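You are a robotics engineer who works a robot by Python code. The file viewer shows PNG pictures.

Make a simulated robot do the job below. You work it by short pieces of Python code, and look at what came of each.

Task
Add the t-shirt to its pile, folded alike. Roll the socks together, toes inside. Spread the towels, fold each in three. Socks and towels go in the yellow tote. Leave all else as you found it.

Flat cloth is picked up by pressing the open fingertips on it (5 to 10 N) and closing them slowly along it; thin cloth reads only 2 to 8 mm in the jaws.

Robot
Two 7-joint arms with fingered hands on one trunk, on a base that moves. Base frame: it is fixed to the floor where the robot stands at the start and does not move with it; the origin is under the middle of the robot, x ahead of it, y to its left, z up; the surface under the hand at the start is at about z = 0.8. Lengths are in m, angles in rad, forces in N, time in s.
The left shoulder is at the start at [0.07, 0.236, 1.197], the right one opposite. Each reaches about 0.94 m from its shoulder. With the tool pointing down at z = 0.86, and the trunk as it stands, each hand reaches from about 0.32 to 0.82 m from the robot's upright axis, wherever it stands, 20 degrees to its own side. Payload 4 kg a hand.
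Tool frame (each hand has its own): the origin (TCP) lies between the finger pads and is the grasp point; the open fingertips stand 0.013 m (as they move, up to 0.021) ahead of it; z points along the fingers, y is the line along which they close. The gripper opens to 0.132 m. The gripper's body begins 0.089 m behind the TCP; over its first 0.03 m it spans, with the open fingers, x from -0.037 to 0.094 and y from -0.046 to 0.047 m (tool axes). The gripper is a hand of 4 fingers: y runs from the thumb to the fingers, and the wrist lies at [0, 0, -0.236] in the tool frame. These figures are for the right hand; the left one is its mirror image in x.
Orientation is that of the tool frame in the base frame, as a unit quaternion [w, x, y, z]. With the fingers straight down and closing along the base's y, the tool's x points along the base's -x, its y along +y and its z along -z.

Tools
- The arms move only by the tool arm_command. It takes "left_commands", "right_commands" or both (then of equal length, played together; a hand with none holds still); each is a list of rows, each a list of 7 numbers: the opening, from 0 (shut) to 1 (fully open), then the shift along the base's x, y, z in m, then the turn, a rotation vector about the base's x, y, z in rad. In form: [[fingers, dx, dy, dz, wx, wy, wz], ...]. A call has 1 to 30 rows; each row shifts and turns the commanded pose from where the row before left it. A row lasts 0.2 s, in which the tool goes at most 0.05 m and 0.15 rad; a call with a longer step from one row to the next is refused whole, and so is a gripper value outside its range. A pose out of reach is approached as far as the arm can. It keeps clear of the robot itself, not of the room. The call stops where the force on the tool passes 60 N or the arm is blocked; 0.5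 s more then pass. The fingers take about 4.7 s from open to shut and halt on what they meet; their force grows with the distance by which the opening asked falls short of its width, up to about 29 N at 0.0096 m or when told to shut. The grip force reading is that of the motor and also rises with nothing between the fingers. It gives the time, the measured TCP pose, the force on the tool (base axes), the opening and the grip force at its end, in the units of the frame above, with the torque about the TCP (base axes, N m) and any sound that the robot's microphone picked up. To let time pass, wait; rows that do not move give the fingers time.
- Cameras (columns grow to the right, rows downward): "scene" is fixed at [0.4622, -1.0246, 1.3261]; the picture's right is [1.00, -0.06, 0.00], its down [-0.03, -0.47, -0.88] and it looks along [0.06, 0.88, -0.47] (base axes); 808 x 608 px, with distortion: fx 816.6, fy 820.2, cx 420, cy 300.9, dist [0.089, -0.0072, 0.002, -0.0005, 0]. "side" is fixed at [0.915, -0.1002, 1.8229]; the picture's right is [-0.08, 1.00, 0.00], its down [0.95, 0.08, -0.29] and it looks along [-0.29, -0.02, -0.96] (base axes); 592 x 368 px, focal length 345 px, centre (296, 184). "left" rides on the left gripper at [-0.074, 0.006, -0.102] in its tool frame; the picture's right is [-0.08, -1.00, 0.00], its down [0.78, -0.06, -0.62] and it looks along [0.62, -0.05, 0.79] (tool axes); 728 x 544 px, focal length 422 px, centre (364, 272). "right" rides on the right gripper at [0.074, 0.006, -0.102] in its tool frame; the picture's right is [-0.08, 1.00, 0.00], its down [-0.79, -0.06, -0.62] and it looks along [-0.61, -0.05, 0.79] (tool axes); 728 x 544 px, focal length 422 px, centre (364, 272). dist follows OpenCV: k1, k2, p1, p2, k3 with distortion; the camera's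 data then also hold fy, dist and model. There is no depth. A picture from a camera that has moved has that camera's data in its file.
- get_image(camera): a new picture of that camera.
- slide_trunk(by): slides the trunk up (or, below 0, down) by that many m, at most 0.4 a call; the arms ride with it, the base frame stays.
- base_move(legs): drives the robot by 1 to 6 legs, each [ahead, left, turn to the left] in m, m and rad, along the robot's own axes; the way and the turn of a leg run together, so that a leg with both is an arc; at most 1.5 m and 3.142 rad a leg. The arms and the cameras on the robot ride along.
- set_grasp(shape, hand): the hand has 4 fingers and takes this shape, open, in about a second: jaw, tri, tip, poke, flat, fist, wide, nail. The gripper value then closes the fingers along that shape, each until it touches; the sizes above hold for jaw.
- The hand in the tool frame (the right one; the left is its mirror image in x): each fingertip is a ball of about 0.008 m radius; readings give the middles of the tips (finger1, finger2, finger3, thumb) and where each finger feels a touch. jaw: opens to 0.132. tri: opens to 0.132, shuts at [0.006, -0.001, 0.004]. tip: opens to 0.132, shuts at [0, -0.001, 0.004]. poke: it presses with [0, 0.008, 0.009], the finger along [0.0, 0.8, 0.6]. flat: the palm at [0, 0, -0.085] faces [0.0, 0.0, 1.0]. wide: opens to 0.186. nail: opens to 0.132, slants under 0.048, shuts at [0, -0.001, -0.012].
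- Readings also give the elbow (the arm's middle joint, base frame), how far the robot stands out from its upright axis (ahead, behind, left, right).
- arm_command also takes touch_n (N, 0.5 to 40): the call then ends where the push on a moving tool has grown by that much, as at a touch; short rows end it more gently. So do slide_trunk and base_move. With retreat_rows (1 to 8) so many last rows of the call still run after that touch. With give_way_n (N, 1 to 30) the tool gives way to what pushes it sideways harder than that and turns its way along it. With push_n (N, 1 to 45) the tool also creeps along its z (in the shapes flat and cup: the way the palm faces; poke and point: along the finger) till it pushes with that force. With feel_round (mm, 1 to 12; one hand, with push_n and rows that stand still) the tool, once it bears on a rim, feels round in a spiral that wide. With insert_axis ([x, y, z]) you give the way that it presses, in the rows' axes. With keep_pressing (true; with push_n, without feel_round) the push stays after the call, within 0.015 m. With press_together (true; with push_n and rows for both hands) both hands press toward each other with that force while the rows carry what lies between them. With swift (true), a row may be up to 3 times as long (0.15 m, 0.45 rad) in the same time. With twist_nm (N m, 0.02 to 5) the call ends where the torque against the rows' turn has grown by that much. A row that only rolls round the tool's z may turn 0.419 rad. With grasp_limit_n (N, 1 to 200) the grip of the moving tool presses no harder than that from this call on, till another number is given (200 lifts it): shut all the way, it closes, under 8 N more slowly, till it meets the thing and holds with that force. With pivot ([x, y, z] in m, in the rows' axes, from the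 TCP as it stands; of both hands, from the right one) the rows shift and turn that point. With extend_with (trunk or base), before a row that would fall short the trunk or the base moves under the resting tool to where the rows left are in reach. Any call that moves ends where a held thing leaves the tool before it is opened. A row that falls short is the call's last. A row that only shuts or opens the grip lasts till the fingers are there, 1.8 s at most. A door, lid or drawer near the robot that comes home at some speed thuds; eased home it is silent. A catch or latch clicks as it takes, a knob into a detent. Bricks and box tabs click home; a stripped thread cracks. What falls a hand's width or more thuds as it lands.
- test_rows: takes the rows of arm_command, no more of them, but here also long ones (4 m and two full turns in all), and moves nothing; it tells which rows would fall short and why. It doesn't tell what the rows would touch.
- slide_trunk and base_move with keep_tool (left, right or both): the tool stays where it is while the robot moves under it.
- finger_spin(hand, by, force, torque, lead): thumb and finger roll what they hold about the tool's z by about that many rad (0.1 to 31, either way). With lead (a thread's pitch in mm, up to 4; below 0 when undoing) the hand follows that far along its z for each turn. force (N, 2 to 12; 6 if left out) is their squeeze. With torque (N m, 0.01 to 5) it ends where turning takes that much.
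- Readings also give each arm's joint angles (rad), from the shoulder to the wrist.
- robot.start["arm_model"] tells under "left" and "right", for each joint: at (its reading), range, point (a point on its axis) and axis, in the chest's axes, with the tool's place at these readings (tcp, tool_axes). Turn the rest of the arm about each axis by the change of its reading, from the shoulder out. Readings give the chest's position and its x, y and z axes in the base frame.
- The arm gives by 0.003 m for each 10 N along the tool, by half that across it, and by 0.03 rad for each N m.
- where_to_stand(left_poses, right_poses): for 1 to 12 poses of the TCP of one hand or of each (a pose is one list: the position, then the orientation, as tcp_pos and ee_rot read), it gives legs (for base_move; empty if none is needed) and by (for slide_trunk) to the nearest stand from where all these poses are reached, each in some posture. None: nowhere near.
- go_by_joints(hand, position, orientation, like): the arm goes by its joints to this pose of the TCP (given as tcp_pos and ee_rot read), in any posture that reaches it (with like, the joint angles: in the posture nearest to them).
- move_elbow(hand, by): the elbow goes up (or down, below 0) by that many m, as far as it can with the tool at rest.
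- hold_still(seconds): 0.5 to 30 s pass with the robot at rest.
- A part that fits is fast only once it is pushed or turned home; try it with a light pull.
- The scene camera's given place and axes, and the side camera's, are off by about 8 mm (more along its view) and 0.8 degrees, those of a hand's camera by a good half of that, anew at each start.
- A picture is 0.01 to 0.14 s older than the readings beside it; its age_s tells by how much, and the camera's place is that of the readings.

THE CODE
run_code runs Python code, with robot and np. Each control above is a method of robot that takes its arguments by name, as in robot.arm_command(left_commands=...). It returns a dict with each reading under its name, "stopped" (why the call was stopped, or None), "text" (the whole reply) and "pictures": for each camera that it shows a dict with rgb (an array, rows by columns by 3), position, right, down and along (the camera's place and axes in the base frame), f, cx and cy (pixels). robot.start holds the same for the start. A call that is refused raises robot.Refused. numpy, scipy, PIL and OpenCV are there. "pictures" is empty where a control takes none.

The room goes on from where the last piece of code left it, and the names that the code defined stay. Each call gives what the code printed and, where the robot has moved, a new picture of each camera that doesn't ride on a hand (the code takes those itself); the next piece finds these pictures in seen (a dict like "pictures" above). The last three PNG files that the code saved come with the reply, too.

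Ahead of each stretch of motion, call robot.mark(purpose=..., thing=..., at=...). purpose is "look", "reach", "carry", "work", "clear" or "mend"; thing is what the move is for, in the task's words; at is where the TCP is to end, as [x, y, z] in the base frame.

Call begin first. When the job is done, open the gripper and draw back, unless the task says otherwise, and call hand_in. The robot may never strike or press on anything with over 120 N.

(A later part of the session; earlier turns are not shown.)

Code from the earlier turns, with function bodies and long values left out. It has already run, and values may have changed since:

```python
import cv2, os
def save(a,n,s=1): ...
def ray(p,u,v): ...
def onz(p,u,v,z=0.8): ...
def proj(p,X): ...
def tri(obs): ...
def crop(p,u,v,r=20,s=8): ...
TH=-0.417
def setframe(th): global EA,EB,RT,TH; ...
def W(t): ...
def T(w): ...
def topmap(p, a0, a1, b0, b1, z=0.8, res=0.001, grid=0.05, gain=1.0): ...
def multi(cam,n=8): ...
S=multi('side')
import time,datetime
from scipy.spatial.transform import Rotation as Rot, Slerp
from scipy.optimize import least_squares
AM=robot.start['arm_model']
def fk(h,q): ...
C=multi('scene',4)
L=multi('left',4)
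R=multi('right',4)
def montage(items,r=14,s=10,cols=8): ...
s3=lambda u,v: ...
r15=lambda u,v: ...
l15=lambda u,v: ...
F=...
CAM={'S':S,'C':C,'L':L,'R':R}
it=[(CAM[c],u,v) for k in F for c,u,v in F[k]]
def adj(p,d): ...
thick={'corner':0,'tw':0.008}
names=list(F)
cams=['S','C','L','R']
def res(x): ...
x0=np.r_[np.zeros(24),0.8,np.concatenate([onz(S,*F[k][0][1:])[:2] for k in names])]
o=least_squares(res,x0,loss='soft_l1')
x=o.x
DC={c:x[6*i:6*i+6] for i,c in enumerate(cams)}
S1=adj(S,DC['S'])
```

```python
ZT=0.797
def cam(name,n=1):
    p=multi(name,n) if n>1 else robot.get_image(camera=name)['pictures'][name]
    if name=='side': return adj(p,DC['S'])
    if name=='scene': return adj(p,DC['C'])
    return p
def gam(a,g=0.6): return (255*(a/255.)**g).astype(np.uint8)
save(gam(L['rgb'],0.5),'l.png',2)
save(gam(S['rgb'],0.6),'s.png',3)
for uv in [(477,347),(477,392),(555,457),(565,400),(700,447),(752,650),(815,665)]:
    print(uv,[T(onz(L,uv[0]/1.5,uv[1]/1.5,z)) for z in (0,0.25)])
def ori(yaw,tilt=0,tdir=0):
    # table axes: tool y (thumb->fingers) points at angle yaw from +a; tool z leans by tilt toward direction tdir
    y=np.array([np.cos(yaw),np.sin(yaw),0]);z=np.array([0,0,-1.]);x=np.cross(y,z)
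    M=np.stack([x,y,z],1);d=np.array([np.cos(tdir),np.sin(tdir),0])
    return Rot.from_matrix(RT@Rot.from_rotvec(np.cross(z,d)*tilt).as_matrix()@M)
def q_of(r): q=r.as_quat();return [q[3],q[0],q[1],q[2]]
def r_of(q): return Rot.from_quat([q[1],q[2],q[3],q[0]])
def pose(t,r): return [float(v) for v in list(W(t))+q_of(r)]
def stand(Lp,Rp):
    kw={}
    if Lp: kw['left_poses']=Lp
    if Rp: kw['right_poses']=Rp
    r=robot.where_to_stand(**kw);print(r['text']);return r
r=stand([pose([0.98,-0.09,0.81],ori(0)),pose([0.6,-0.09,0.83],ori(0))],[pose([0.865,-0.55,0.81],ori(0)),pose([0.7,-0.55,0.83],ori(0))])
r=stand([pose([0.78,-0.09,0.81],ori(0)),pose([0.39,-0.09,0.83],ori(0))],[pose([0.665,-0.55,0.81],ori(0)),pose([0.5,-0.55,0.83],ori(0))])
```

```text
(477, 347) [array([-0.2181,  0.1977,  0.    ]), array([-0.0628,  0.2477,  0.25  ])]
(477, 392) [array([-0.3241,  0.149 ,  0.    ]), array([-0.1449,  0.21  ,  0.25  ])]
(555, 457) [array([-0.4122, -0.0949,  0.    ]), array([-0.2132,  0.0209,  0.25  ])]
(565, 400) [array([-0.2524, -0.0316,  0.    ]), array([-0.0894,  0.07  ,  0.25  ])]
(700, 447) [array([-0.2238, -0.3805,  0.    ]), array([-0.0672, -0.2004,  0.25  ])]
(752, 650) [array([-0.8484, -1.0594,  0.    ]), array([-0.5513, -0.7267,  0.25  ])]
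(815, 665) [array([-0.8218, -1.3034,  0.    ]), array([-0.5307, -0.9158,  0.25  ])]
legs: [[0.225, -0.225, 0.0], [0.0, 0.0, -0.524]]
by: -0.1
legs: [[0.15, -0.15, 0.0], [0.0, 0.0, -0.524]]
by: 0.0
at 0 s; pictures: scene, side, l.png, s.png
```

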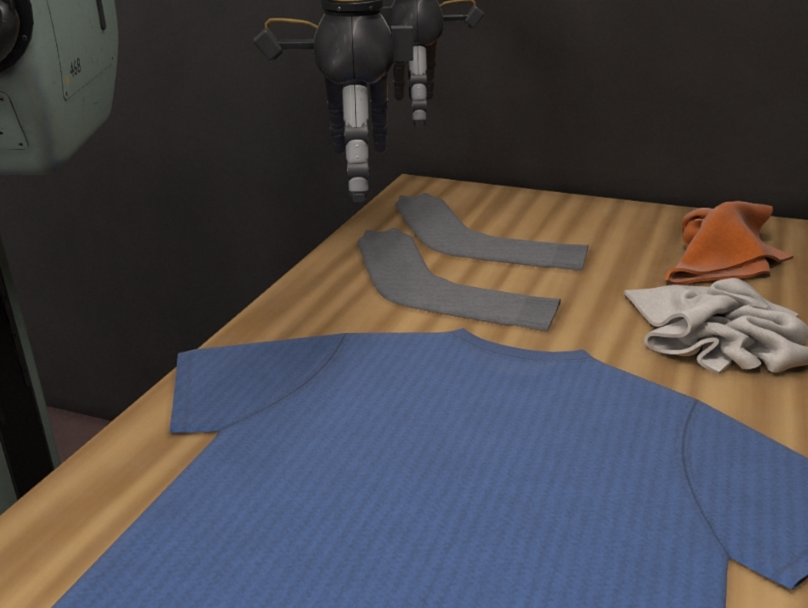

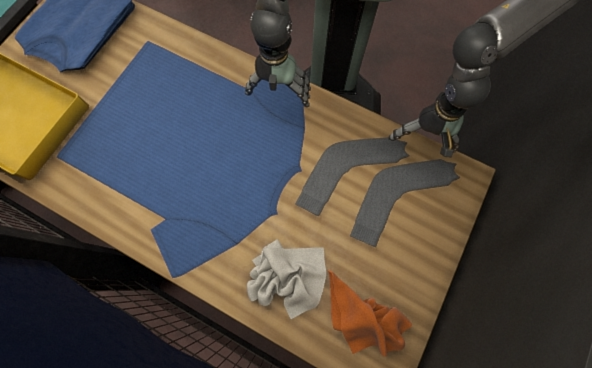

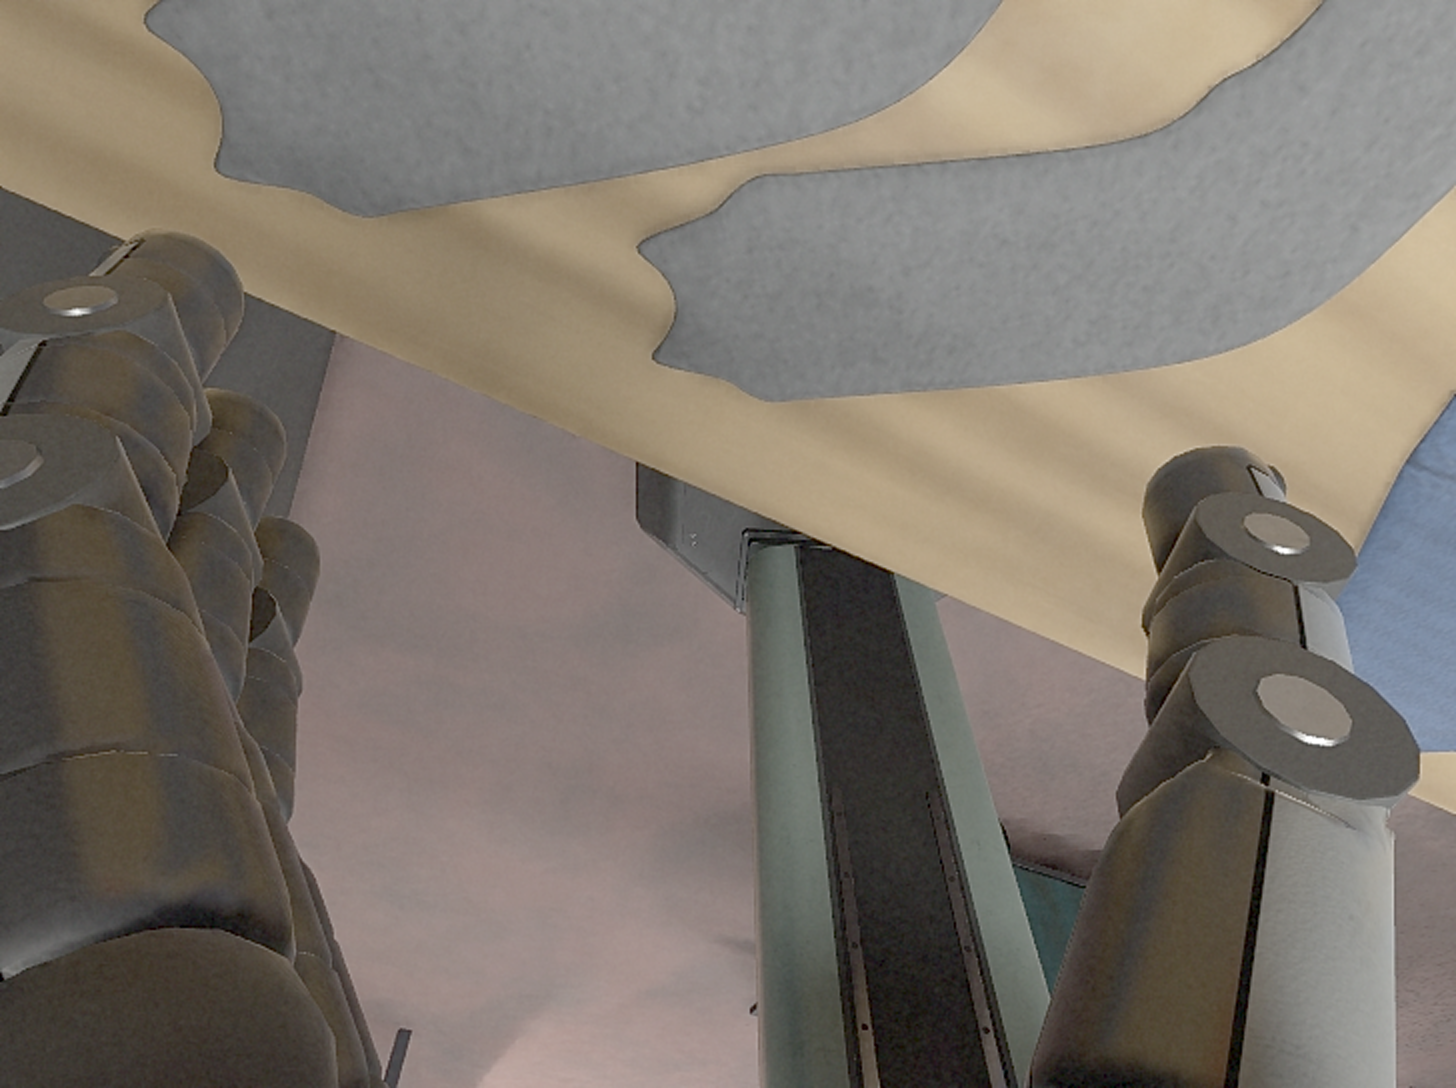

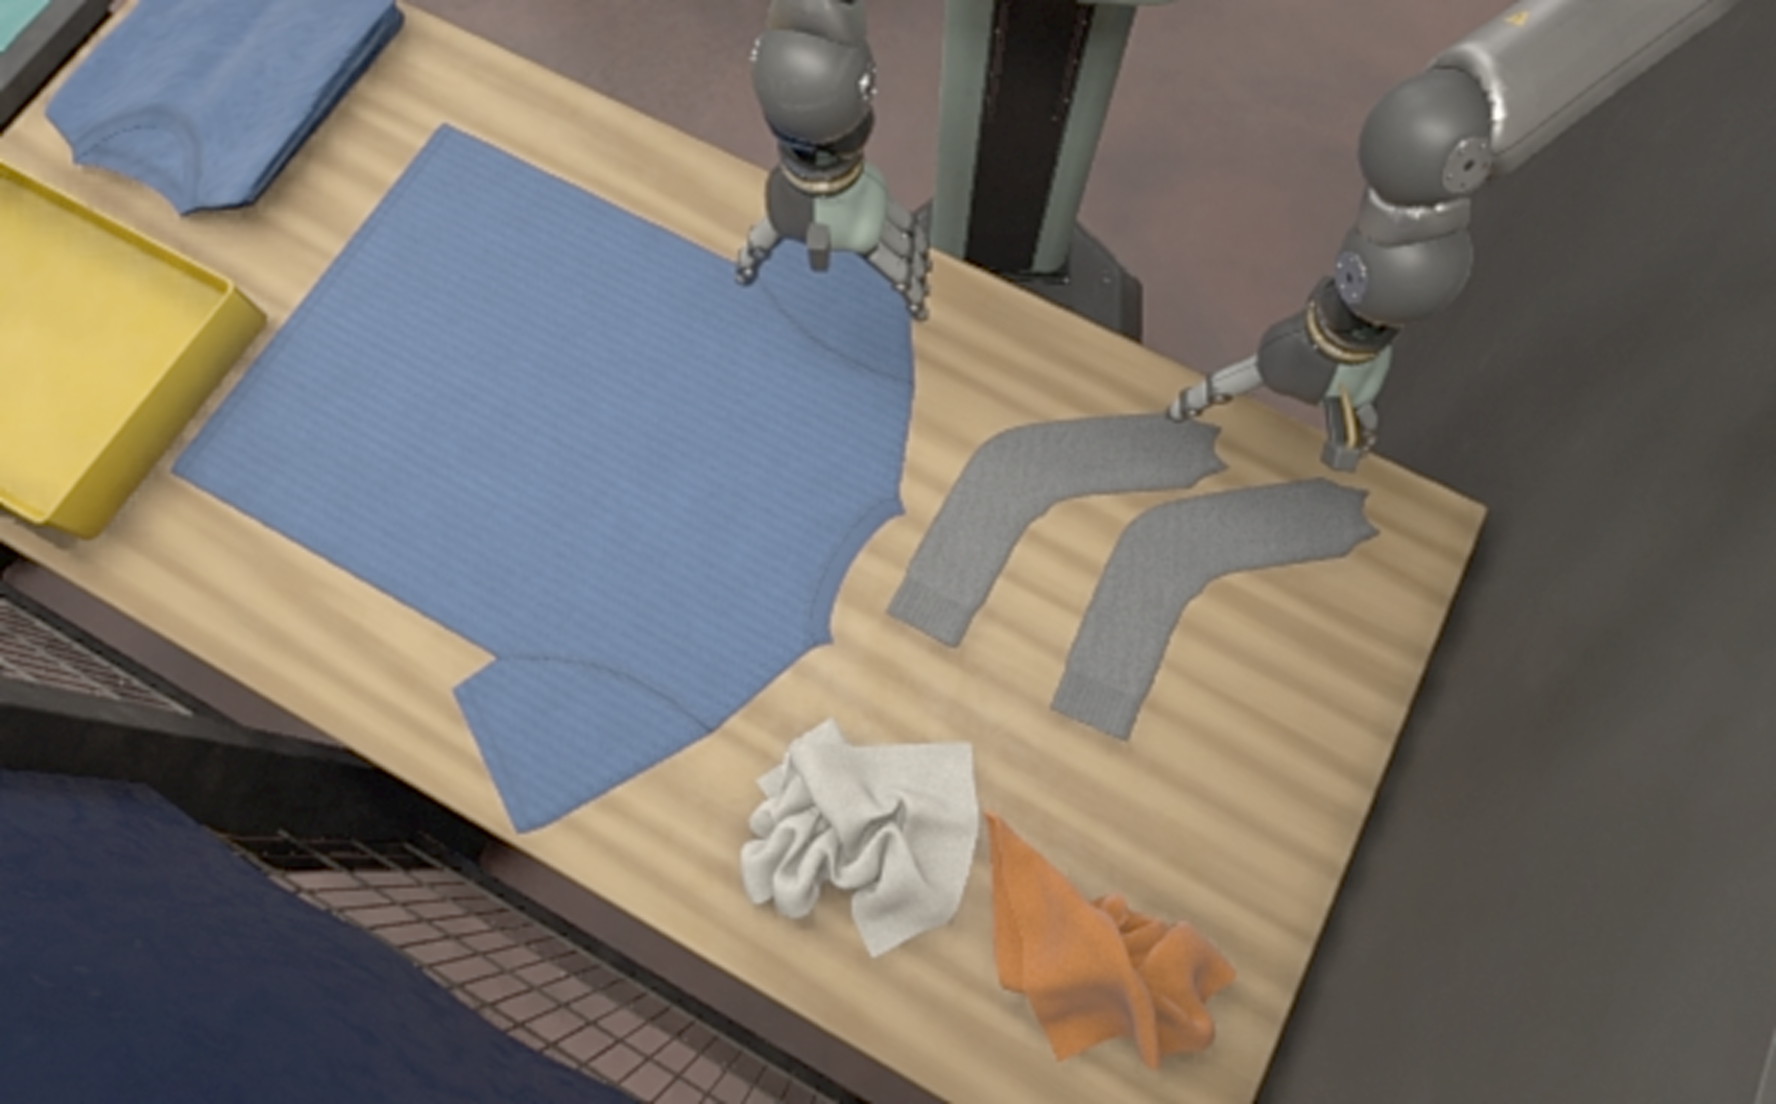

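```python
print('wall',T(onz(L,335/2,335/2,0)),T(onz(L,298/2,510/2,0)))
ST=dict(robot.start); GRIP={'left':1.0,'right':1.0}
def upd(r):
    for k,v in r.items():
        if k not in('pictures',): ST[k]=v
    return r
def tcp(h): return T(ST[h+'_tcp_pos'])
def rot(h): return r_of(ST[h+'_ee_rot'])
def basepose():
    x,y,t=ST['robot x, y, heading'];p=T([x,y,0]);return np.array([p[0],p[1],t-TH])
def show(r=None):
    if r is not None and r.get('stopped'): print('STOPPED:',r['stopped'])
    if r is not None:
        for l in r['text'].split('\n'):
            k=l.split(':')[0]
            if not(k.startswith('left_') or k.startswith('right_') or k in('clock','trunk travel left (down, up)','robot x, y, heading','stands out','chest position','chest axes')) or 'touch' in k: print('  >',l[:300])
    for h in ['left','right']:
        M=RT.T@rot(h).as_matrix()
        print(h[0],'p',tcp(h),'y',np.round(M[:,1],2),'z',np.round(M[:,2],2),'open %.4f'%ST[h+'_opening'],'grip',ST[h+'_finger_force'],'F',np.round(T(ST[h+'_ft_force']),1),'q',np.round(ST[h+'_joint angles'],2),'elb',np.round(T(ST[h+'_elbow']),2))
    print('t',ST['clock'],'base',basepose(),'chest z',ST['chest position'][2])
def leg_to(a,b,hd,frm=None):
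    p=basepose() if frm is None else np.array(frm);th=hd-p[2];D=np.array([a,b])-p[:2]
    an=-(p[2]+th/2);Rm=np.array([[np.cos(an),-np.sin(an)],[np.sin(an),np.cos(an)]])
    v=Rm@D/(np.sinc(th/2/np.pi));return [float(v[0]),float(v[1]),float(th)]
def drive(a,b,hd,**kw):
    r=upd(robot.base_move(legs=[leg_to(a,b,hd)],**kw));show(r);return r
def mark(purpose,thing,t): robot.mark(purpose=purpose,thing=thing,at=[float(v) for v in W(t)])
from scipy.interpolate import PchipInterpolator, CubicSpline
def plan(paths,v=0.04,w=0.13,ease=True,smooth=True,start=None,nmin=1):
    # paths: {hand:[(pos,Rot or None,opening in m or None),...]}, all of equal length, table axes
    info={}
    for h,wp in paths.items():
        ps=[tcp(h) if start is None else np.array(start[h][0])];rs=[rot(h) if start is None else start[h][1]];gs=[GRIP[h]]
        for w_ in wp:
            w_=list(w_)+[None]*(3-len(w_))
            ps.append(ps[-1] if w_[0] is None else np.array(w_[0],float));rs.append(rs[-1] if w_[1] is None else w_[1]);gs.append(gs[-1] if w_[2] is None else min(1,w_[2]/0.132))
        info[h]=(np.array(ps),rs,gs)
    n=len(ps)-1
    seg=np.array([max(max(np.linalg.norm(i[0][k+1]-i[0][k])/v,(i[1][k+1]*i[1][k].inv()).magnitude()/w,0.05) for i in info.values()) for k in range(n)])
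    tk=np.r_[0,np.cumsum(seg)]
    N=max(nmin,int(np.ceil(tk[-1]+(1 if ease else 0))))
    while True:
        wt=np.ones(N)
        if ease and N>2: wt[0]=wt[-1]=0.5
        ts=np.r_[0,np.cumsum(wt)]/wt.sum()*tk[-1];ts[-1]=tk[-1];ts=np.minimum(ts,tk[-1])
        out={};ok=True
        for h,(ps,rs,gs) in info.items():
            pp=PchipInterpolator(tk,ps)(ts) if (smooth and n>1) else np.stack([np.interp(ts,tk,ps[:,j]) for j in range(3)],1)
            rr=Slerp(tk,Rot.concatenate(rs))(ts);rows=[]
            for k in range(N):
                d=W(pp[k+1]-pp[k]);rv=(rr[k+1]*rr[k].inv()).as_rotvec()
                if np.linalg.norm(d)>min(0.0495,v*1.25) or np.linalg.norm(rv)>0.149: ok=False
                g=gs[min(n,int(np.searchsorted(tk,(ts[k]+ts[k+1])/2)))]
                rows.append([float(g)]+[float(x) for x in d]+[float(x) for x in rv])
            out[h]=rows
        if ok: return out
        N+=1
def test(out):
    N=len(next(iter(out.values())));m=int(np.ceil(N/30));kw={}
    for h,rows in out.items():
        rr=[]
        for i in range(0,N,m):
            ch=rows[i:i+m];Rr=Rot.identity()
            for c in ch: Rr=Rot.from_rotvec(c[4:])*Rr
            rr.append([ch[-1][0]]+[float(x) for x in np.sum([c[1:4] for c in ch],0)]+[float(x) for x in Rr.as_rotvec()])
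        kw[h+'_commands']=rr
    r=robot.test_rows(**kw);print(N,'rows:',r['text']);return r
def run(out,quiet=False,**kw):
    N=len(next(iter(out.values())));nc=int(np.ceil(N/30));m=int(np.ceil(N/nc))
    for i in range(0,N,m):
        r=upd(robot.arm_command(**{h+'_commands':rows[i:i+m] for h,rows in out.items()},**kw))
        for h in out: GRIP[h]=out[h][min(N,i+m)-1][0]
        if r.get('stopped'): break
    if not quiet or r.get('stopped'): show(r)
    return r
def PL(L=None,R=None,**k):
    d={}
    if L is not None:d['left']=L
    if R is not None:d['right']=R
    return plan(d,**k)
mark('reach','t-shirt',[0.33,-0.09,0.95])
t0=time.time();r=drive(-0.13,-0.32,0);print(time.time()-t0);print(r['text'])
```

```text
wall [-0.2245  0.6557  0.    ] [-0.5581  0.6404  0.    ]
l p [ 0.395  -0.1342  1.0114] y [-0.    1.   -0.01] z [-0.   -0.01 -1.  ] open 0.1318 grip 0.1 F [-0.1 -0.3  0.1] q [ 2.26  0.55 -2.15  1.81 -1.24  0.52 -1.95] elb [0.19 0.07 1.38]
r p [ 0.3157 -0.5108  1.044 ] y [ 0.01  1.   -0.  ] z [-0.01 -0.   -1.  ] open 0.1318 grip 0.0 F [ 0.3 -0.2  0. ] q [ 2.45  0.63 -2.17  2.1  -1.21  0.59  1.37] elb [ 0.14 -0.74  1.41]
t 2.9 base [-0.1328 -0.3186  0.001 ] chest z 1.1966
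3.312502145767212
clock: 2.9
left_tcp_pos: [0.3068, -0.2827, 1.0114]
left_ee_rot: [-0.003, 0.206, 0.979, -0.004]
left_ft_force: [-0.2, -0.2, 0.1]
left_ft_torque: [0.03, -0.01, -0.01]
left_opening: 0.1318
left_finger_force: 0.1
left_shape: jaw
left_fingertips: [[-0.0226, 0.0742, 0.0058], [-0.0003, 0.0746, 0.0058], [0.0235, 0.074, 0.005], [0.0001, -0.0758, 0.0043]]
left_joint angles: [2.258, 0.545, -2.155, 1.813, -1.237, 0.517, -1.953]
left_elbow: [0.2021, -0.0102, 1.381]
right_tcp_pos: [0.0818, -0.5949, 1.044]
right_ee_rot: [-0.005, 0.21, 0.978, 0.0]
right_ft_force: [0.2, -0.3, 0.0]
right_ft_torque: [0.05, 0.04, 0.0]
right_opening: 0.1318
right_finger_force: 0.0
right_shape: jaw
right_fingertips: [[0.0237, 0.0738, 0.0046], [-0.0003, 0.0742, 0.005], [-0.0231, 0.0732, 0.005], [-0.0001, -0.0748, 0.0044]]
right_joint angles: [2.454, 0.634, -2.166, 2.101, -1.213, 0.586, 1.367]
right_elbow: [-0.173, -0.7339, 1.4141]
trunk travel left (down, up): [-0.676, 0.264]
robot x, y, heading: [-0.2505, -0.2375, -0.416]
stands out: [0.63, 0.29, 0.47, 0.5]
chest position: [-0.2471, -0.2415, 1.1966]
chest axes: [[0.9143, -0.4049, -0.0035], [0.4049, 0.9143, 0.0001], [0.0032, -0.0015, 1.0]]
at 3 s; pictures: scene, side
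```

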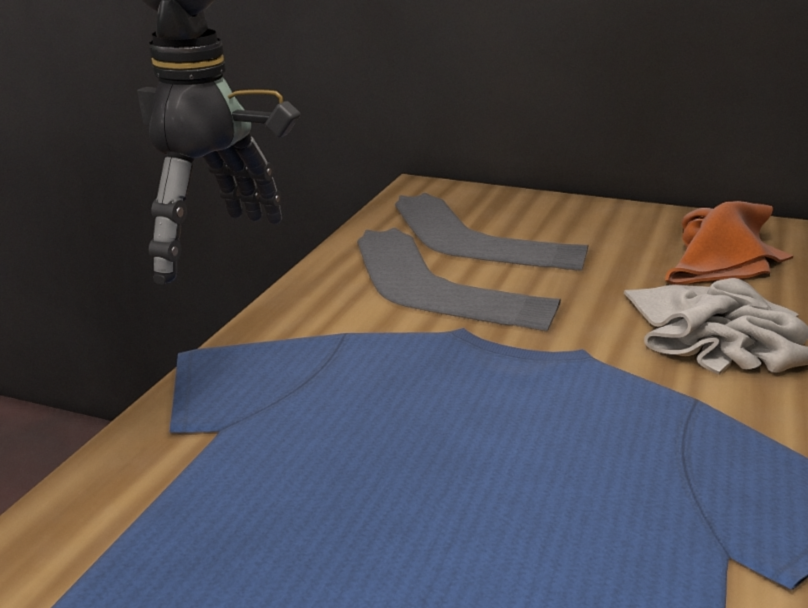

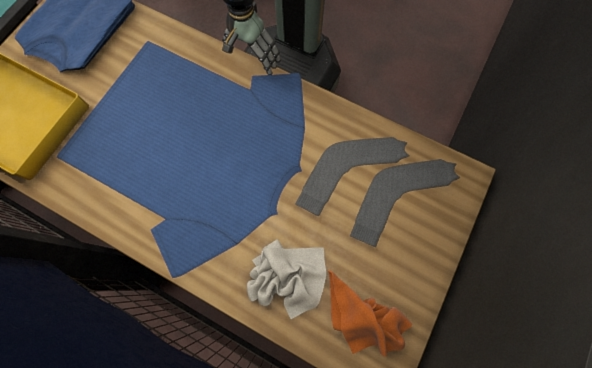

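```python
R2=cam('right',4);L2=cam('left',4);S2=cam('side',6)
save(R2['rgb'],'r.png',1.5);save(L2['rgb'],'l.png',1.5)
save(topmap(S2,0.2,1.1,-1.1,0.2,z=ZT+0.003,res=0.0008,grid=0.05),'map.png')
d=np.radians
for yr in (0,20,180):
    print(yr);test(PL(R=[([0.43,-0.55,0.9],ori(d((90+yr)/2))),([0.42,-0.55,0.815],ori(d(yr))),([0.22,-0.55,0.84],),([0.31,-0.55,0.92],),([0.41,-0.55,0.83],)]))
test(PL(L=[([0.33,-0.09,0.9],ori(d(135))),([0.32,-0.09,0.815],ori(d(180))),([0.14,-0.09,0.88],),([0.31,-0.09,1.0],),([0.51,-0.09,0.83],)]))
```

```text
0
29 rows: every row is in reach
right fingertips at the last pose, as now bent (base frame): [[0.228, -0.677, 0.826], [0.219, -0.698, 0.826], [0.209, -0.719, 0.826], [0.082, -0.638, 0.827]]
20
26 rows: every row is in reach
right fingertips at the last pose, as now bent (base frame): [[0.227, -0.65, 0.826], [0.226, -0.673, 0.826], [0.224, -0.696, 0.826], [0.077, -0.663, 0.827]]
180
29 rows: every row is in reach
right fingertips at the last pose, as now bent (base frame): [[0.074, -0.659, 0.826], [0.084, -0.638, 0.826], [0.093, -0.617, 0.826], [0.22, -0.698, 0.827]]
34 rows: left hand would fall short: row 10, 11, 12 (row 10: joint 4, 5 at its end (1 is at the shoulder); short by 0.059 m and 0.0 rad; another posture of the arm reaches the last pose; with extend_with the robot looks for a place from which the rows are in reach)
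left fingertips at the last pose, as now bent (base frame): [[0.37, -0.237, 0.826], [0.361, -0.258, 0.826], [0.351, -0.279, 0.826], [0.498, -0.319, 0.827]]
at 3 s; pictures: scene, side, r.png, l.png, map.png
```

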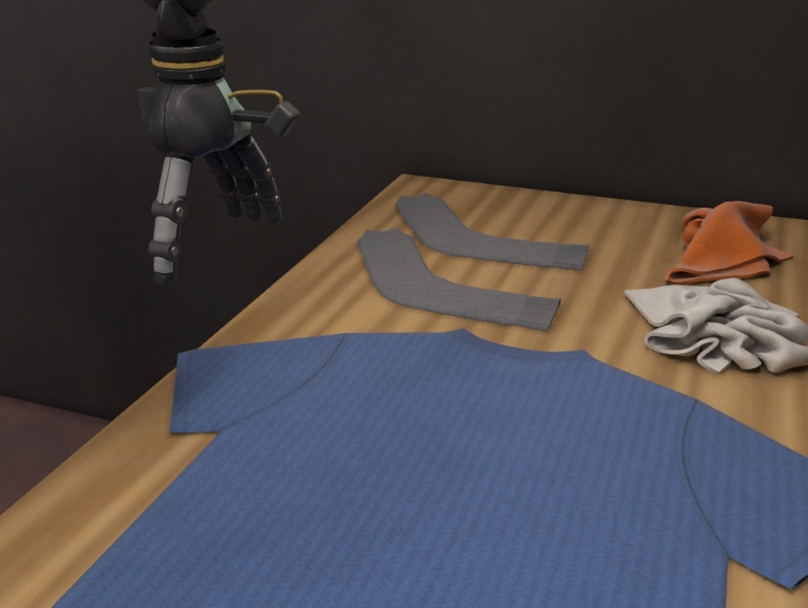

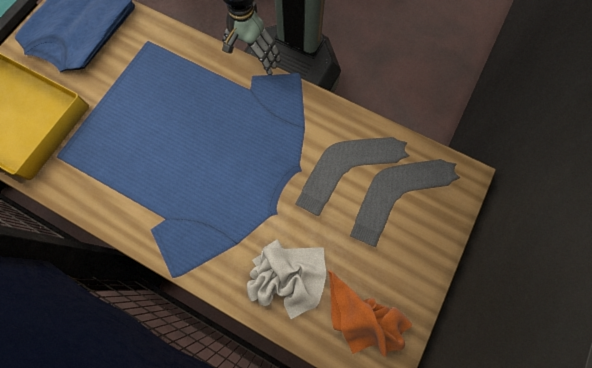

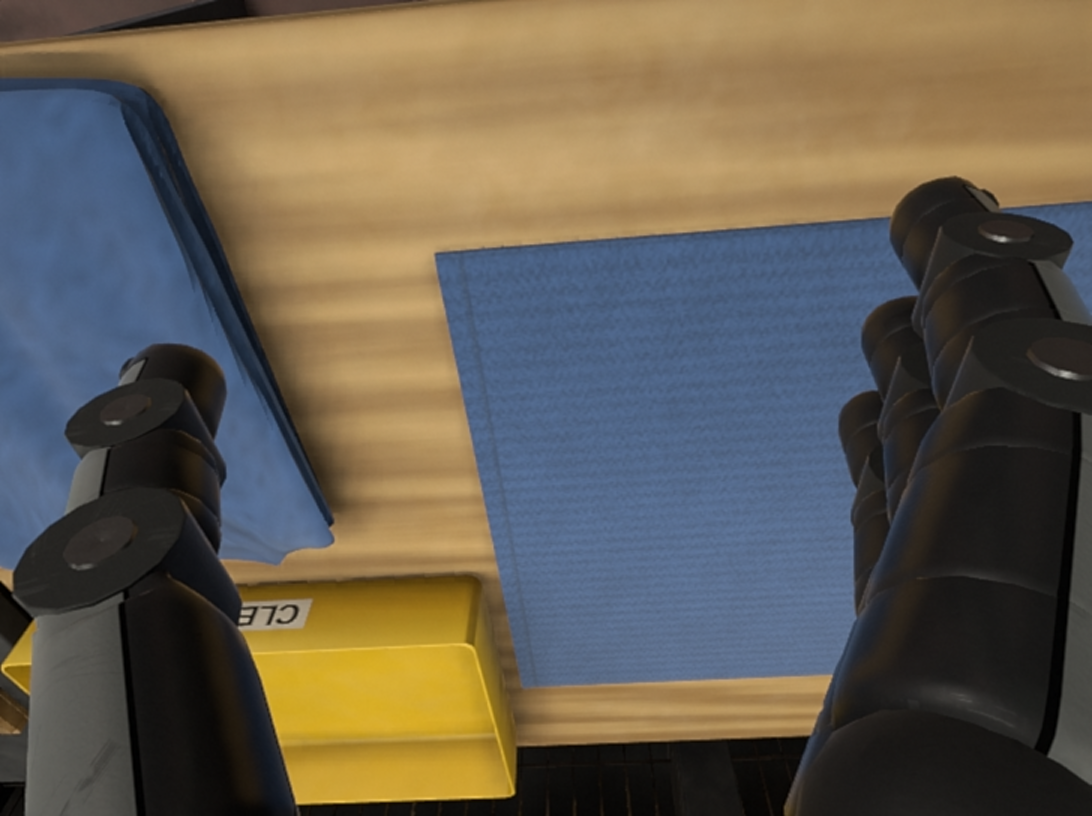

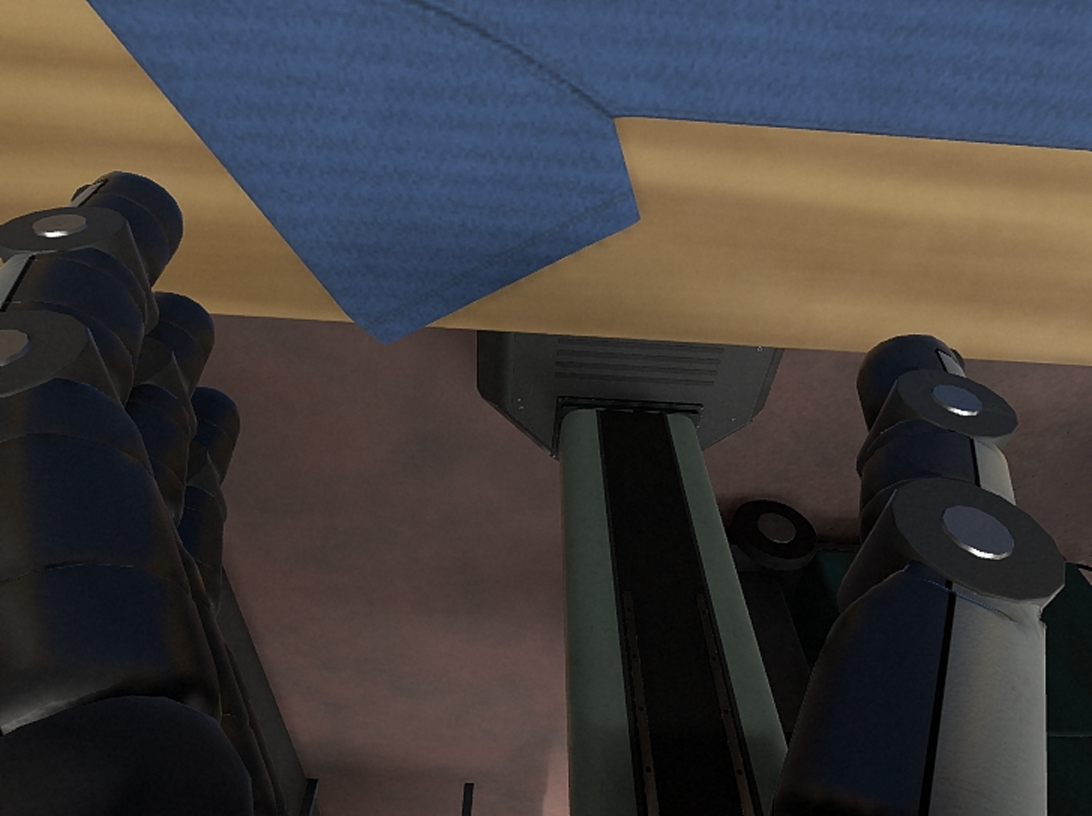

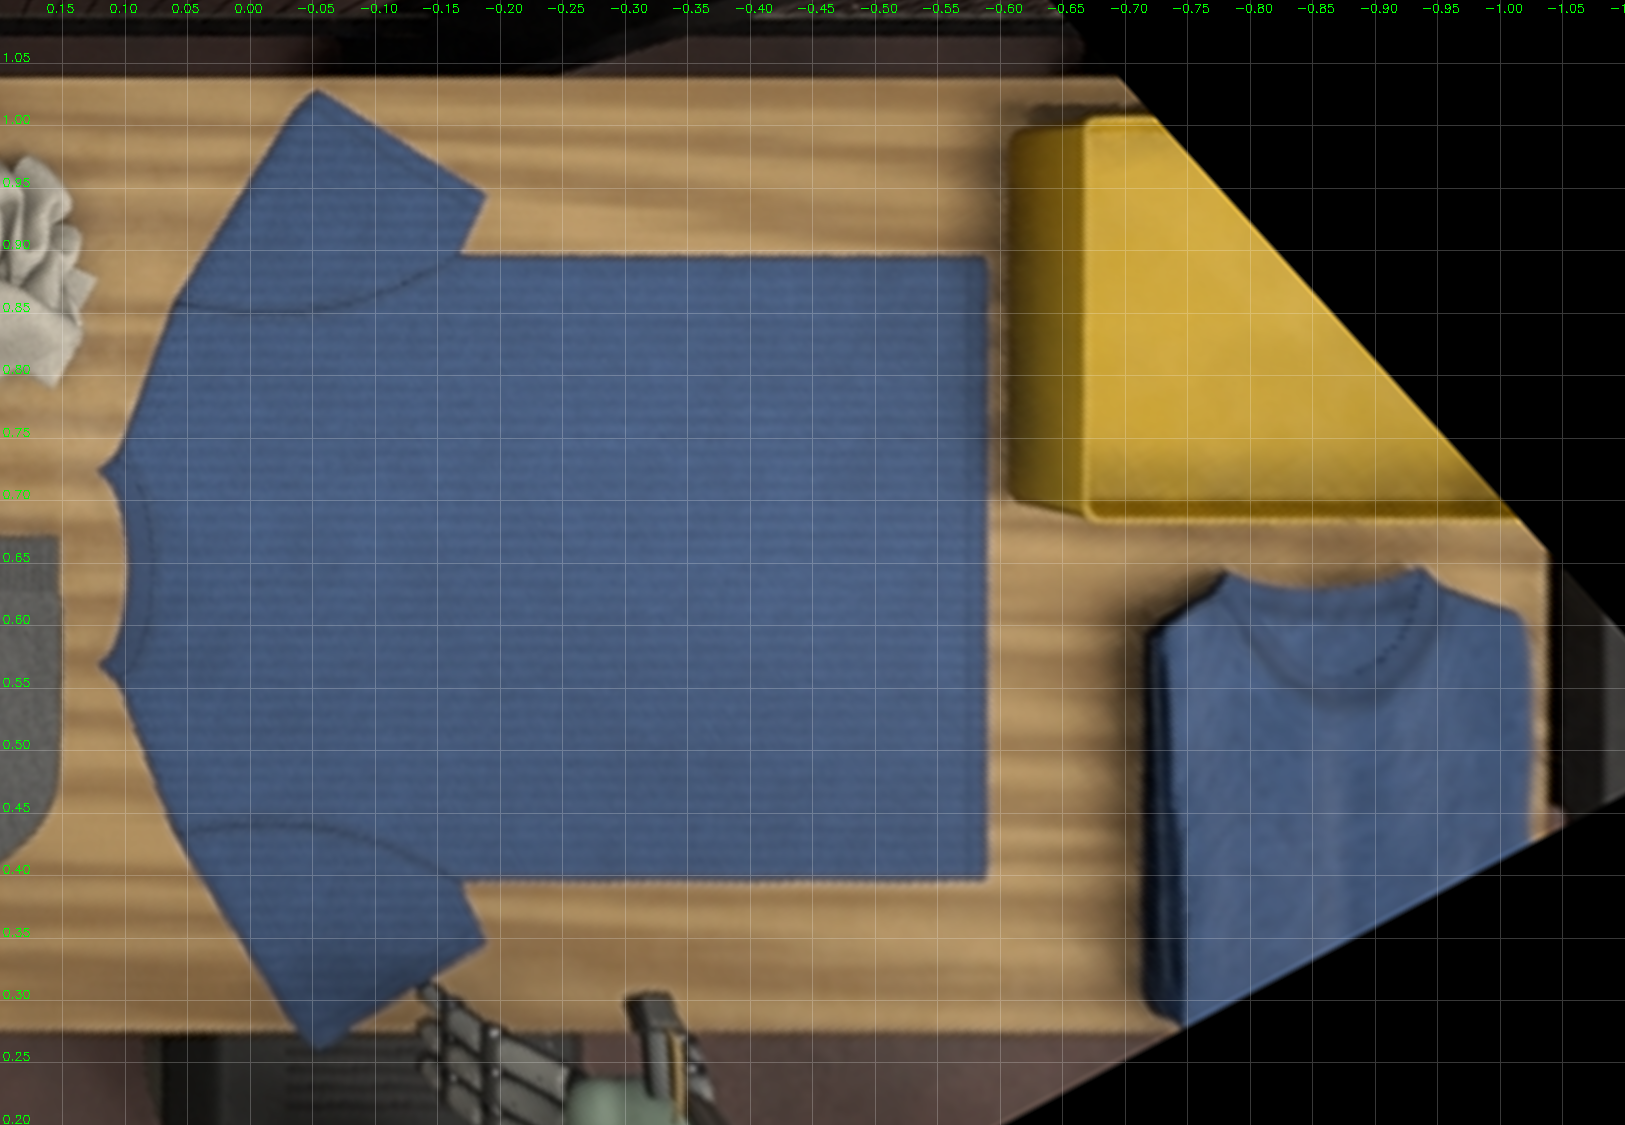

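```python
print('wheel',T(onz(L2,775/1.5,500/1.5,0)),T(onz(L2,775/1.5,530/1.5,0.08)))
for n,(u,v) in dict(tip=(386,344),low=(640,218),pit=(616,117)).items(): print(n,T(onz(L2,u/1.5,v/1.5,ZT+.003)))
print('hem',T(onz(R2,435/1.5,253/1.5,ZT+.003)),T(onz(R2,523/1.5,688/1.5,ZT+.003)))
def test(out):
    N=len(next(iter(out.values())));m=int(np.ceil(N/30));kw={}
    for h,rows in out.items():
        rr=[]
        for i in range(0,N,m):
            ch=rows[i:i+m];Rr=Rot.identity()
            for c in ch: Rr=Rot.from_rotvec(c[4:])*Rr
            rr.append([ch[-1][0]]+[float(x) for x in np.sum([c[1:4] for c in ch],0)]+[float(x) for x in Rr.as_rotvec()])
        kw[h+'_commands']=rr
    r=robot.test_rows(**kw);t=' | '.join(l for l in r['text'].split('\n') if 'fingertips at' not in l);print(N,'rows:',t);return 'every row is in reach' in t and 'short' not in t
o=PL(L=[([0.318,-0.072,0.93],ori(d(180)),0.04)],R=[([0.428,-0.552,0.97],ori(d(0)),0.04)])
if test(o):
    mark('reach','t-shirt',[0.318,-0.072,0.81])
    r=run(o)
    print(ST['left_fingertips'],ST['right_fingertips'])
    R3=cam('right',4);L3=cam('left',4)
    save(gam(R3['rgb'],0.8),'r.png',2);save(L3['rgb'],'l.png',1.5)
```

```text
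wheel [-0.6559 -0.809   0.    ] [-0.6788 -0.7922  0.08  ]
tip [ 0.2658 -0.0532  0.8   ]
low [ 0.3516 -0.1872  0.8   ]
pit [ 0.3982 -0.1679  0.8   ]
hem [ 0.3903 -0.5818  0.8   ] [ 0.8735 -0.5806  0.8   ]
14 rows: every row is in reach
  > left joints allow a turn about the tool's z of: [2.618, -3.316]
  > right joints allow a turn about the tool's z of: [0.349, -5.76]
l p [ 0.3161 -0.0718  0.9309] y [-1.  0. -0.] z [ 0.  0. -1.] open 0.0403 grip 0.1 F [-0.3 -0.3  0. ] q [ 2.12  0.85 -2.11  2.14 -1.29  0.24 -0.34] elb [0.16 0.16 1.31]
r p [ 0.4268 -0.5522  0.9703] y [ 1. -0. -0.] z [-0.  0. -1.] open 0.0408 grip 0.1 F [0.1 0.  0.1] q [ 2.14  0.6  -2.17  1.69 -1.26  0.43  2.6 ] elb [ 0.2  -0.73  1.34]
t 6.7 base [-0.1328 -0.3186  0.001 ] chest z 1.1965
[[-0.0228, 0.0278, 0.0048], [0.0, 0.0279, 0.005], [0.0225, 0.0279, 0.0049], [0.0, -0.0307, 0.0047]] [[0.023, 0.0277, 0.0052], [0.0004, 0.0279, 0.0048], [-0.0229, 0.0282, 0.0045], [-0.0001, -0.0291, 0.0039]]
at 7 s; pictures: scene, side, r.png, l.png
```

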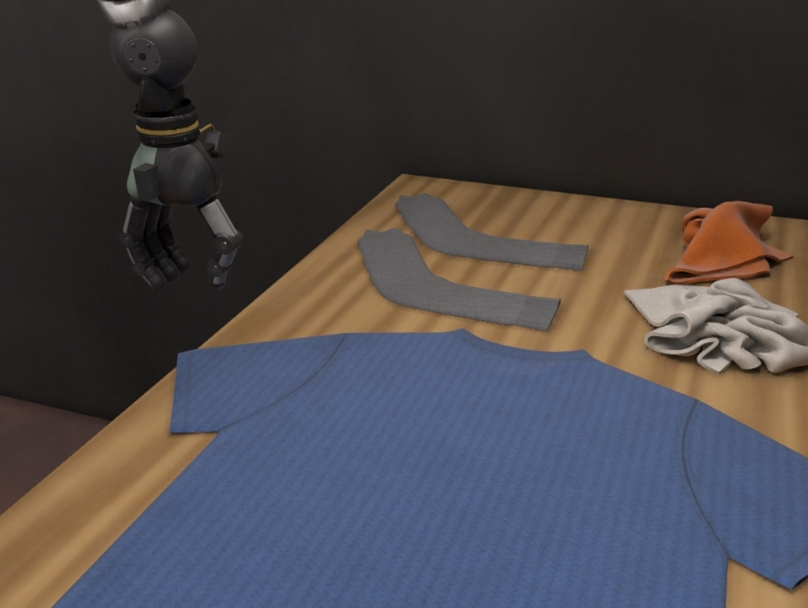

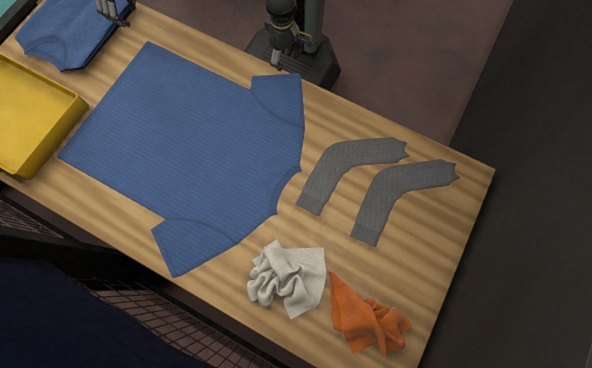

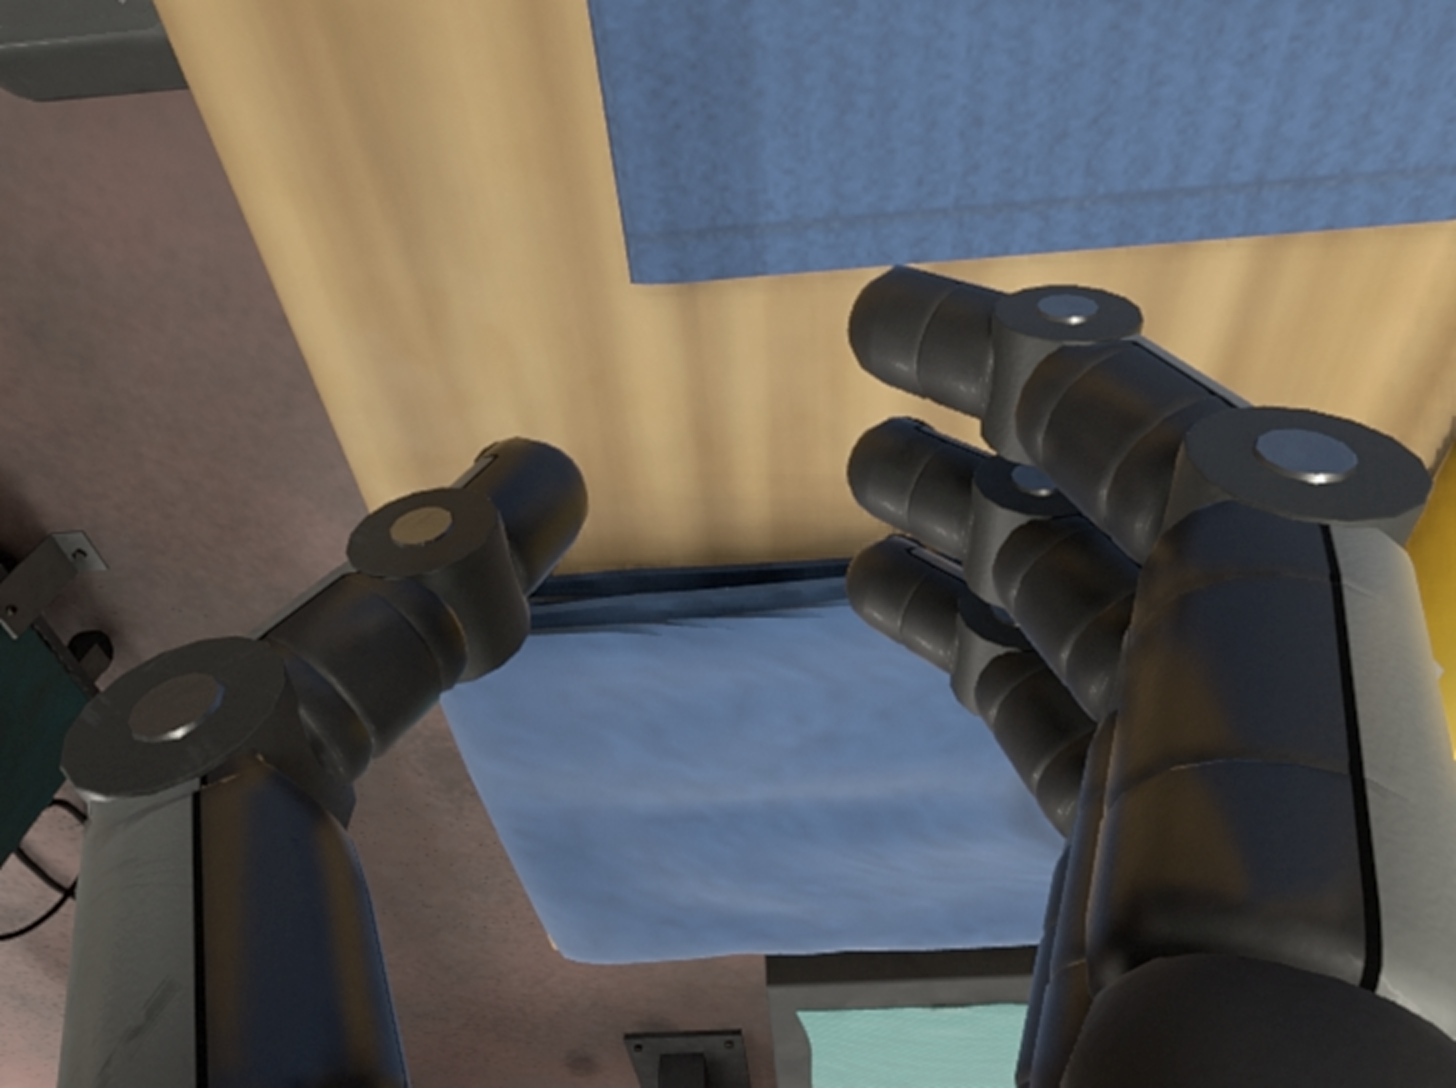

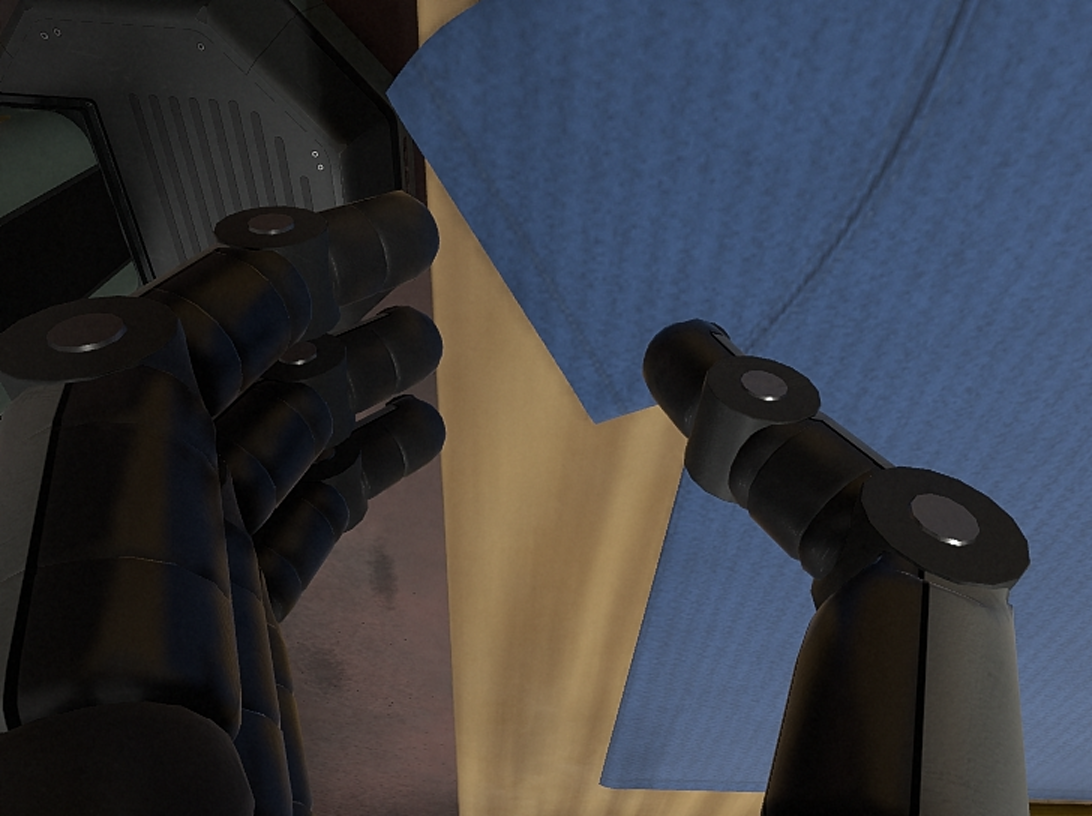

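```python
def rawcam(p,name): return p
CAM.update({'R2':R2,'L2':L2,'R3':R3,'L3':L3})
def k(c,u,v,s): return (c,(u+.5)/s-.5,(v+.5)/s-.5)
def sp(a,b,z=ZT+.003): u,v=proj(S2,W([a,b,z]));return('S',float(u),float(v))
def mp(x,y): return sp(1.1-y*0.0008,0.2-x*0.0008)
F['hemN']=[mp(987,881),k('R2',435,253,1.5),k('R3',631,283,2)]
F['hemF']=[mp(987,256),k('R2',523,688,1.5)]
F['tipN']=[mp(317,1051),k('L2',386,344,1.5),k('L3',387,94,1.5),('C',178.5,352.5)]
F['lowN']=[mp(487,941),k('L2',640,218,1.5),k('L3',594,424,1.5),('C',170.5,432.5)]
F['pitN']=[mp(462,880),k('L2',616,117,1.5),('C',219,431)]
F['hemN'].append(k('L3',600,785,1.5))
def hadj(p,d):
    # d in the camera's own axes
    M=np.stack([p['right'],p['down'],p['along']],1);return adj(p,np.r_[M@d[:3],M@d[3:6]])
names=list(F);views=['S','C','L','R','R2','L2','R3','L3'];hv=views[2:]
def mk(x):
    cc={'S':adj(CAM['S'],x[0:6]),'C':adj(CAM['C'],x[6:12])}
    for i,c in enumerate(hv): cc[c]=adj(hadj(CAM[c],x[12:18] if c[0]=='L' else x[18:24]),x[25+6*i:31+6*i])
    return cc
o0=25+6*len(hv)
def res(x):
    cc=mk(x);zt=x[24];r=[]
    for j,k_ in enumerate(names):
        X=np.array([x[o0+2*j],x[o0+1+2*j],zt+thick.get(k_,0.003)])
        for c,u,v in F[k_]: r+=list((proj(cc[c],X)-[u,v])/(0.5 if c=='S' else 1.0))
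    for i,s in enumerate([1,1,0.5,0.5]): r+=list(x[6*i:6*i+3]/(0.006*s))+list(x[6*i+3:6*i+6]/(0.009*s))
    for i in range(len(hv)): r+=list(x[25+6*i:28+6*i]/0.002)+list(x[28+6*i:31+6*i]/0.003)
    r.append((zt-0.8)/0.006)
    return np.array(r)
x0=np.r_[np.zeros(24),0.8,np.zeros(6*len(hv)),np.concatenate([onz(S,*F[k_][0][1:])[:2] for k_ in names])]
o=least_squares(res,x0,loss='soft_l1');x=o.x
print(x[:24].reshape(4,6),x[24],np.sqrt(np.mean(o.fun**2)));print(x[25:o0].reshape(-1,6))
cc=mk(x)
for j,k_ in enumerate(names): print(k_,T([x[o0+2*j],x[o0+1+2*j],0])[:2])
X,e=tri([(cc['S'],486/8-.5,572/8-.5),(cc['R2'],279/1.5,565/1.5)]);print('pile collar',T(X),e)
X,e=tri([(cc['S'],668/8-.5,545/8-.5),(cc['R2'],333/1.5,525/1.5)]);print('pile shoulder',T(X),e)
save(np.hstack([topmap(cc[c],0.22,0.72,-1.08,-0.62,z=0.825,res=0.0008) for c in['S','R2','R3']]),'map.png')
save(gam(R2['rgb'][30:400,0:260],0.6),'r.png',4)
```

```text
[[-0.0013 -0.0042 -0.0025 -0.0017 -0.0092 -0.0035]
 [-0.0002  0.0078 -0.0042 -0.006   0.005   0.0028]
 [-0.0009  0.0014  0.0015  0.0003 -0.0053  0.0042]
 [ 0.0012  0.0024 -0.0022 -0.0055  0.0021  0.0011]] 0.7960158023997456 0.6286993311513712
[[-0.0002  0.0007  0.0001  0.0003  0.0003 -0.0005]
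 [-0.0001  0.0001  0.0009  0.0008 -0.0009  0.0009]
 [-0.     -0.0012  0.0005 -0.0012 -0.0005 -0.0011]
 [-0.0013  0.0003  0.0012  0.0003  0.0011 -0.0005]
 [ 0.0016 -0.0005 -0.0002 -0.0003 -0.0009  0.0003]
 [ 0.0003  0.0004 -0.0016  0.0017 -0.0004 -0.0012]]
corner [0.2737 0.6551]
colN [0.5668 0.1232]
colF [0.7208 0.1231]
cuffa [0.6693 0.1559]
cuffb [0.6685 0.2371]
cuffc [0.6781 0.3457]
cuffd [0.671  0.4268]
shF [0.854 0.063]
pitF [ 0.8948 -0.1644]
slF1 [ 0.9422 -0.1828]
slF2 [ 1.0251 -0.049 ]
shN [0.4314 0.0626]
toe1 [0.3609 0.3983]
toe2 [0.3235 0.3749]
toe3 [0.3528 0.5648]
toe4 [0.3173 0.5391]
tw [0.7451 0.2904]
hemN [ 0.3959 -0.583 ]
hemF [ 0.8929 -0.5834]
tipN [ 0.2613 -0.0499]
lowN [ 0.3468 -0.1858]
pitN [ 0.3939 -0.1667]
pile collar [ 0.6446 -0.7552  0.8186] [array([-0.7, -0.3]), array([ 1.5, -1.1])]
pile shoulder [ 0.5985 -0.6956  0.82  ] [array([-0.9, -0.4]), array([ 2.1, -1.6])]
at 7 s; pictures: map.png, r.png
```

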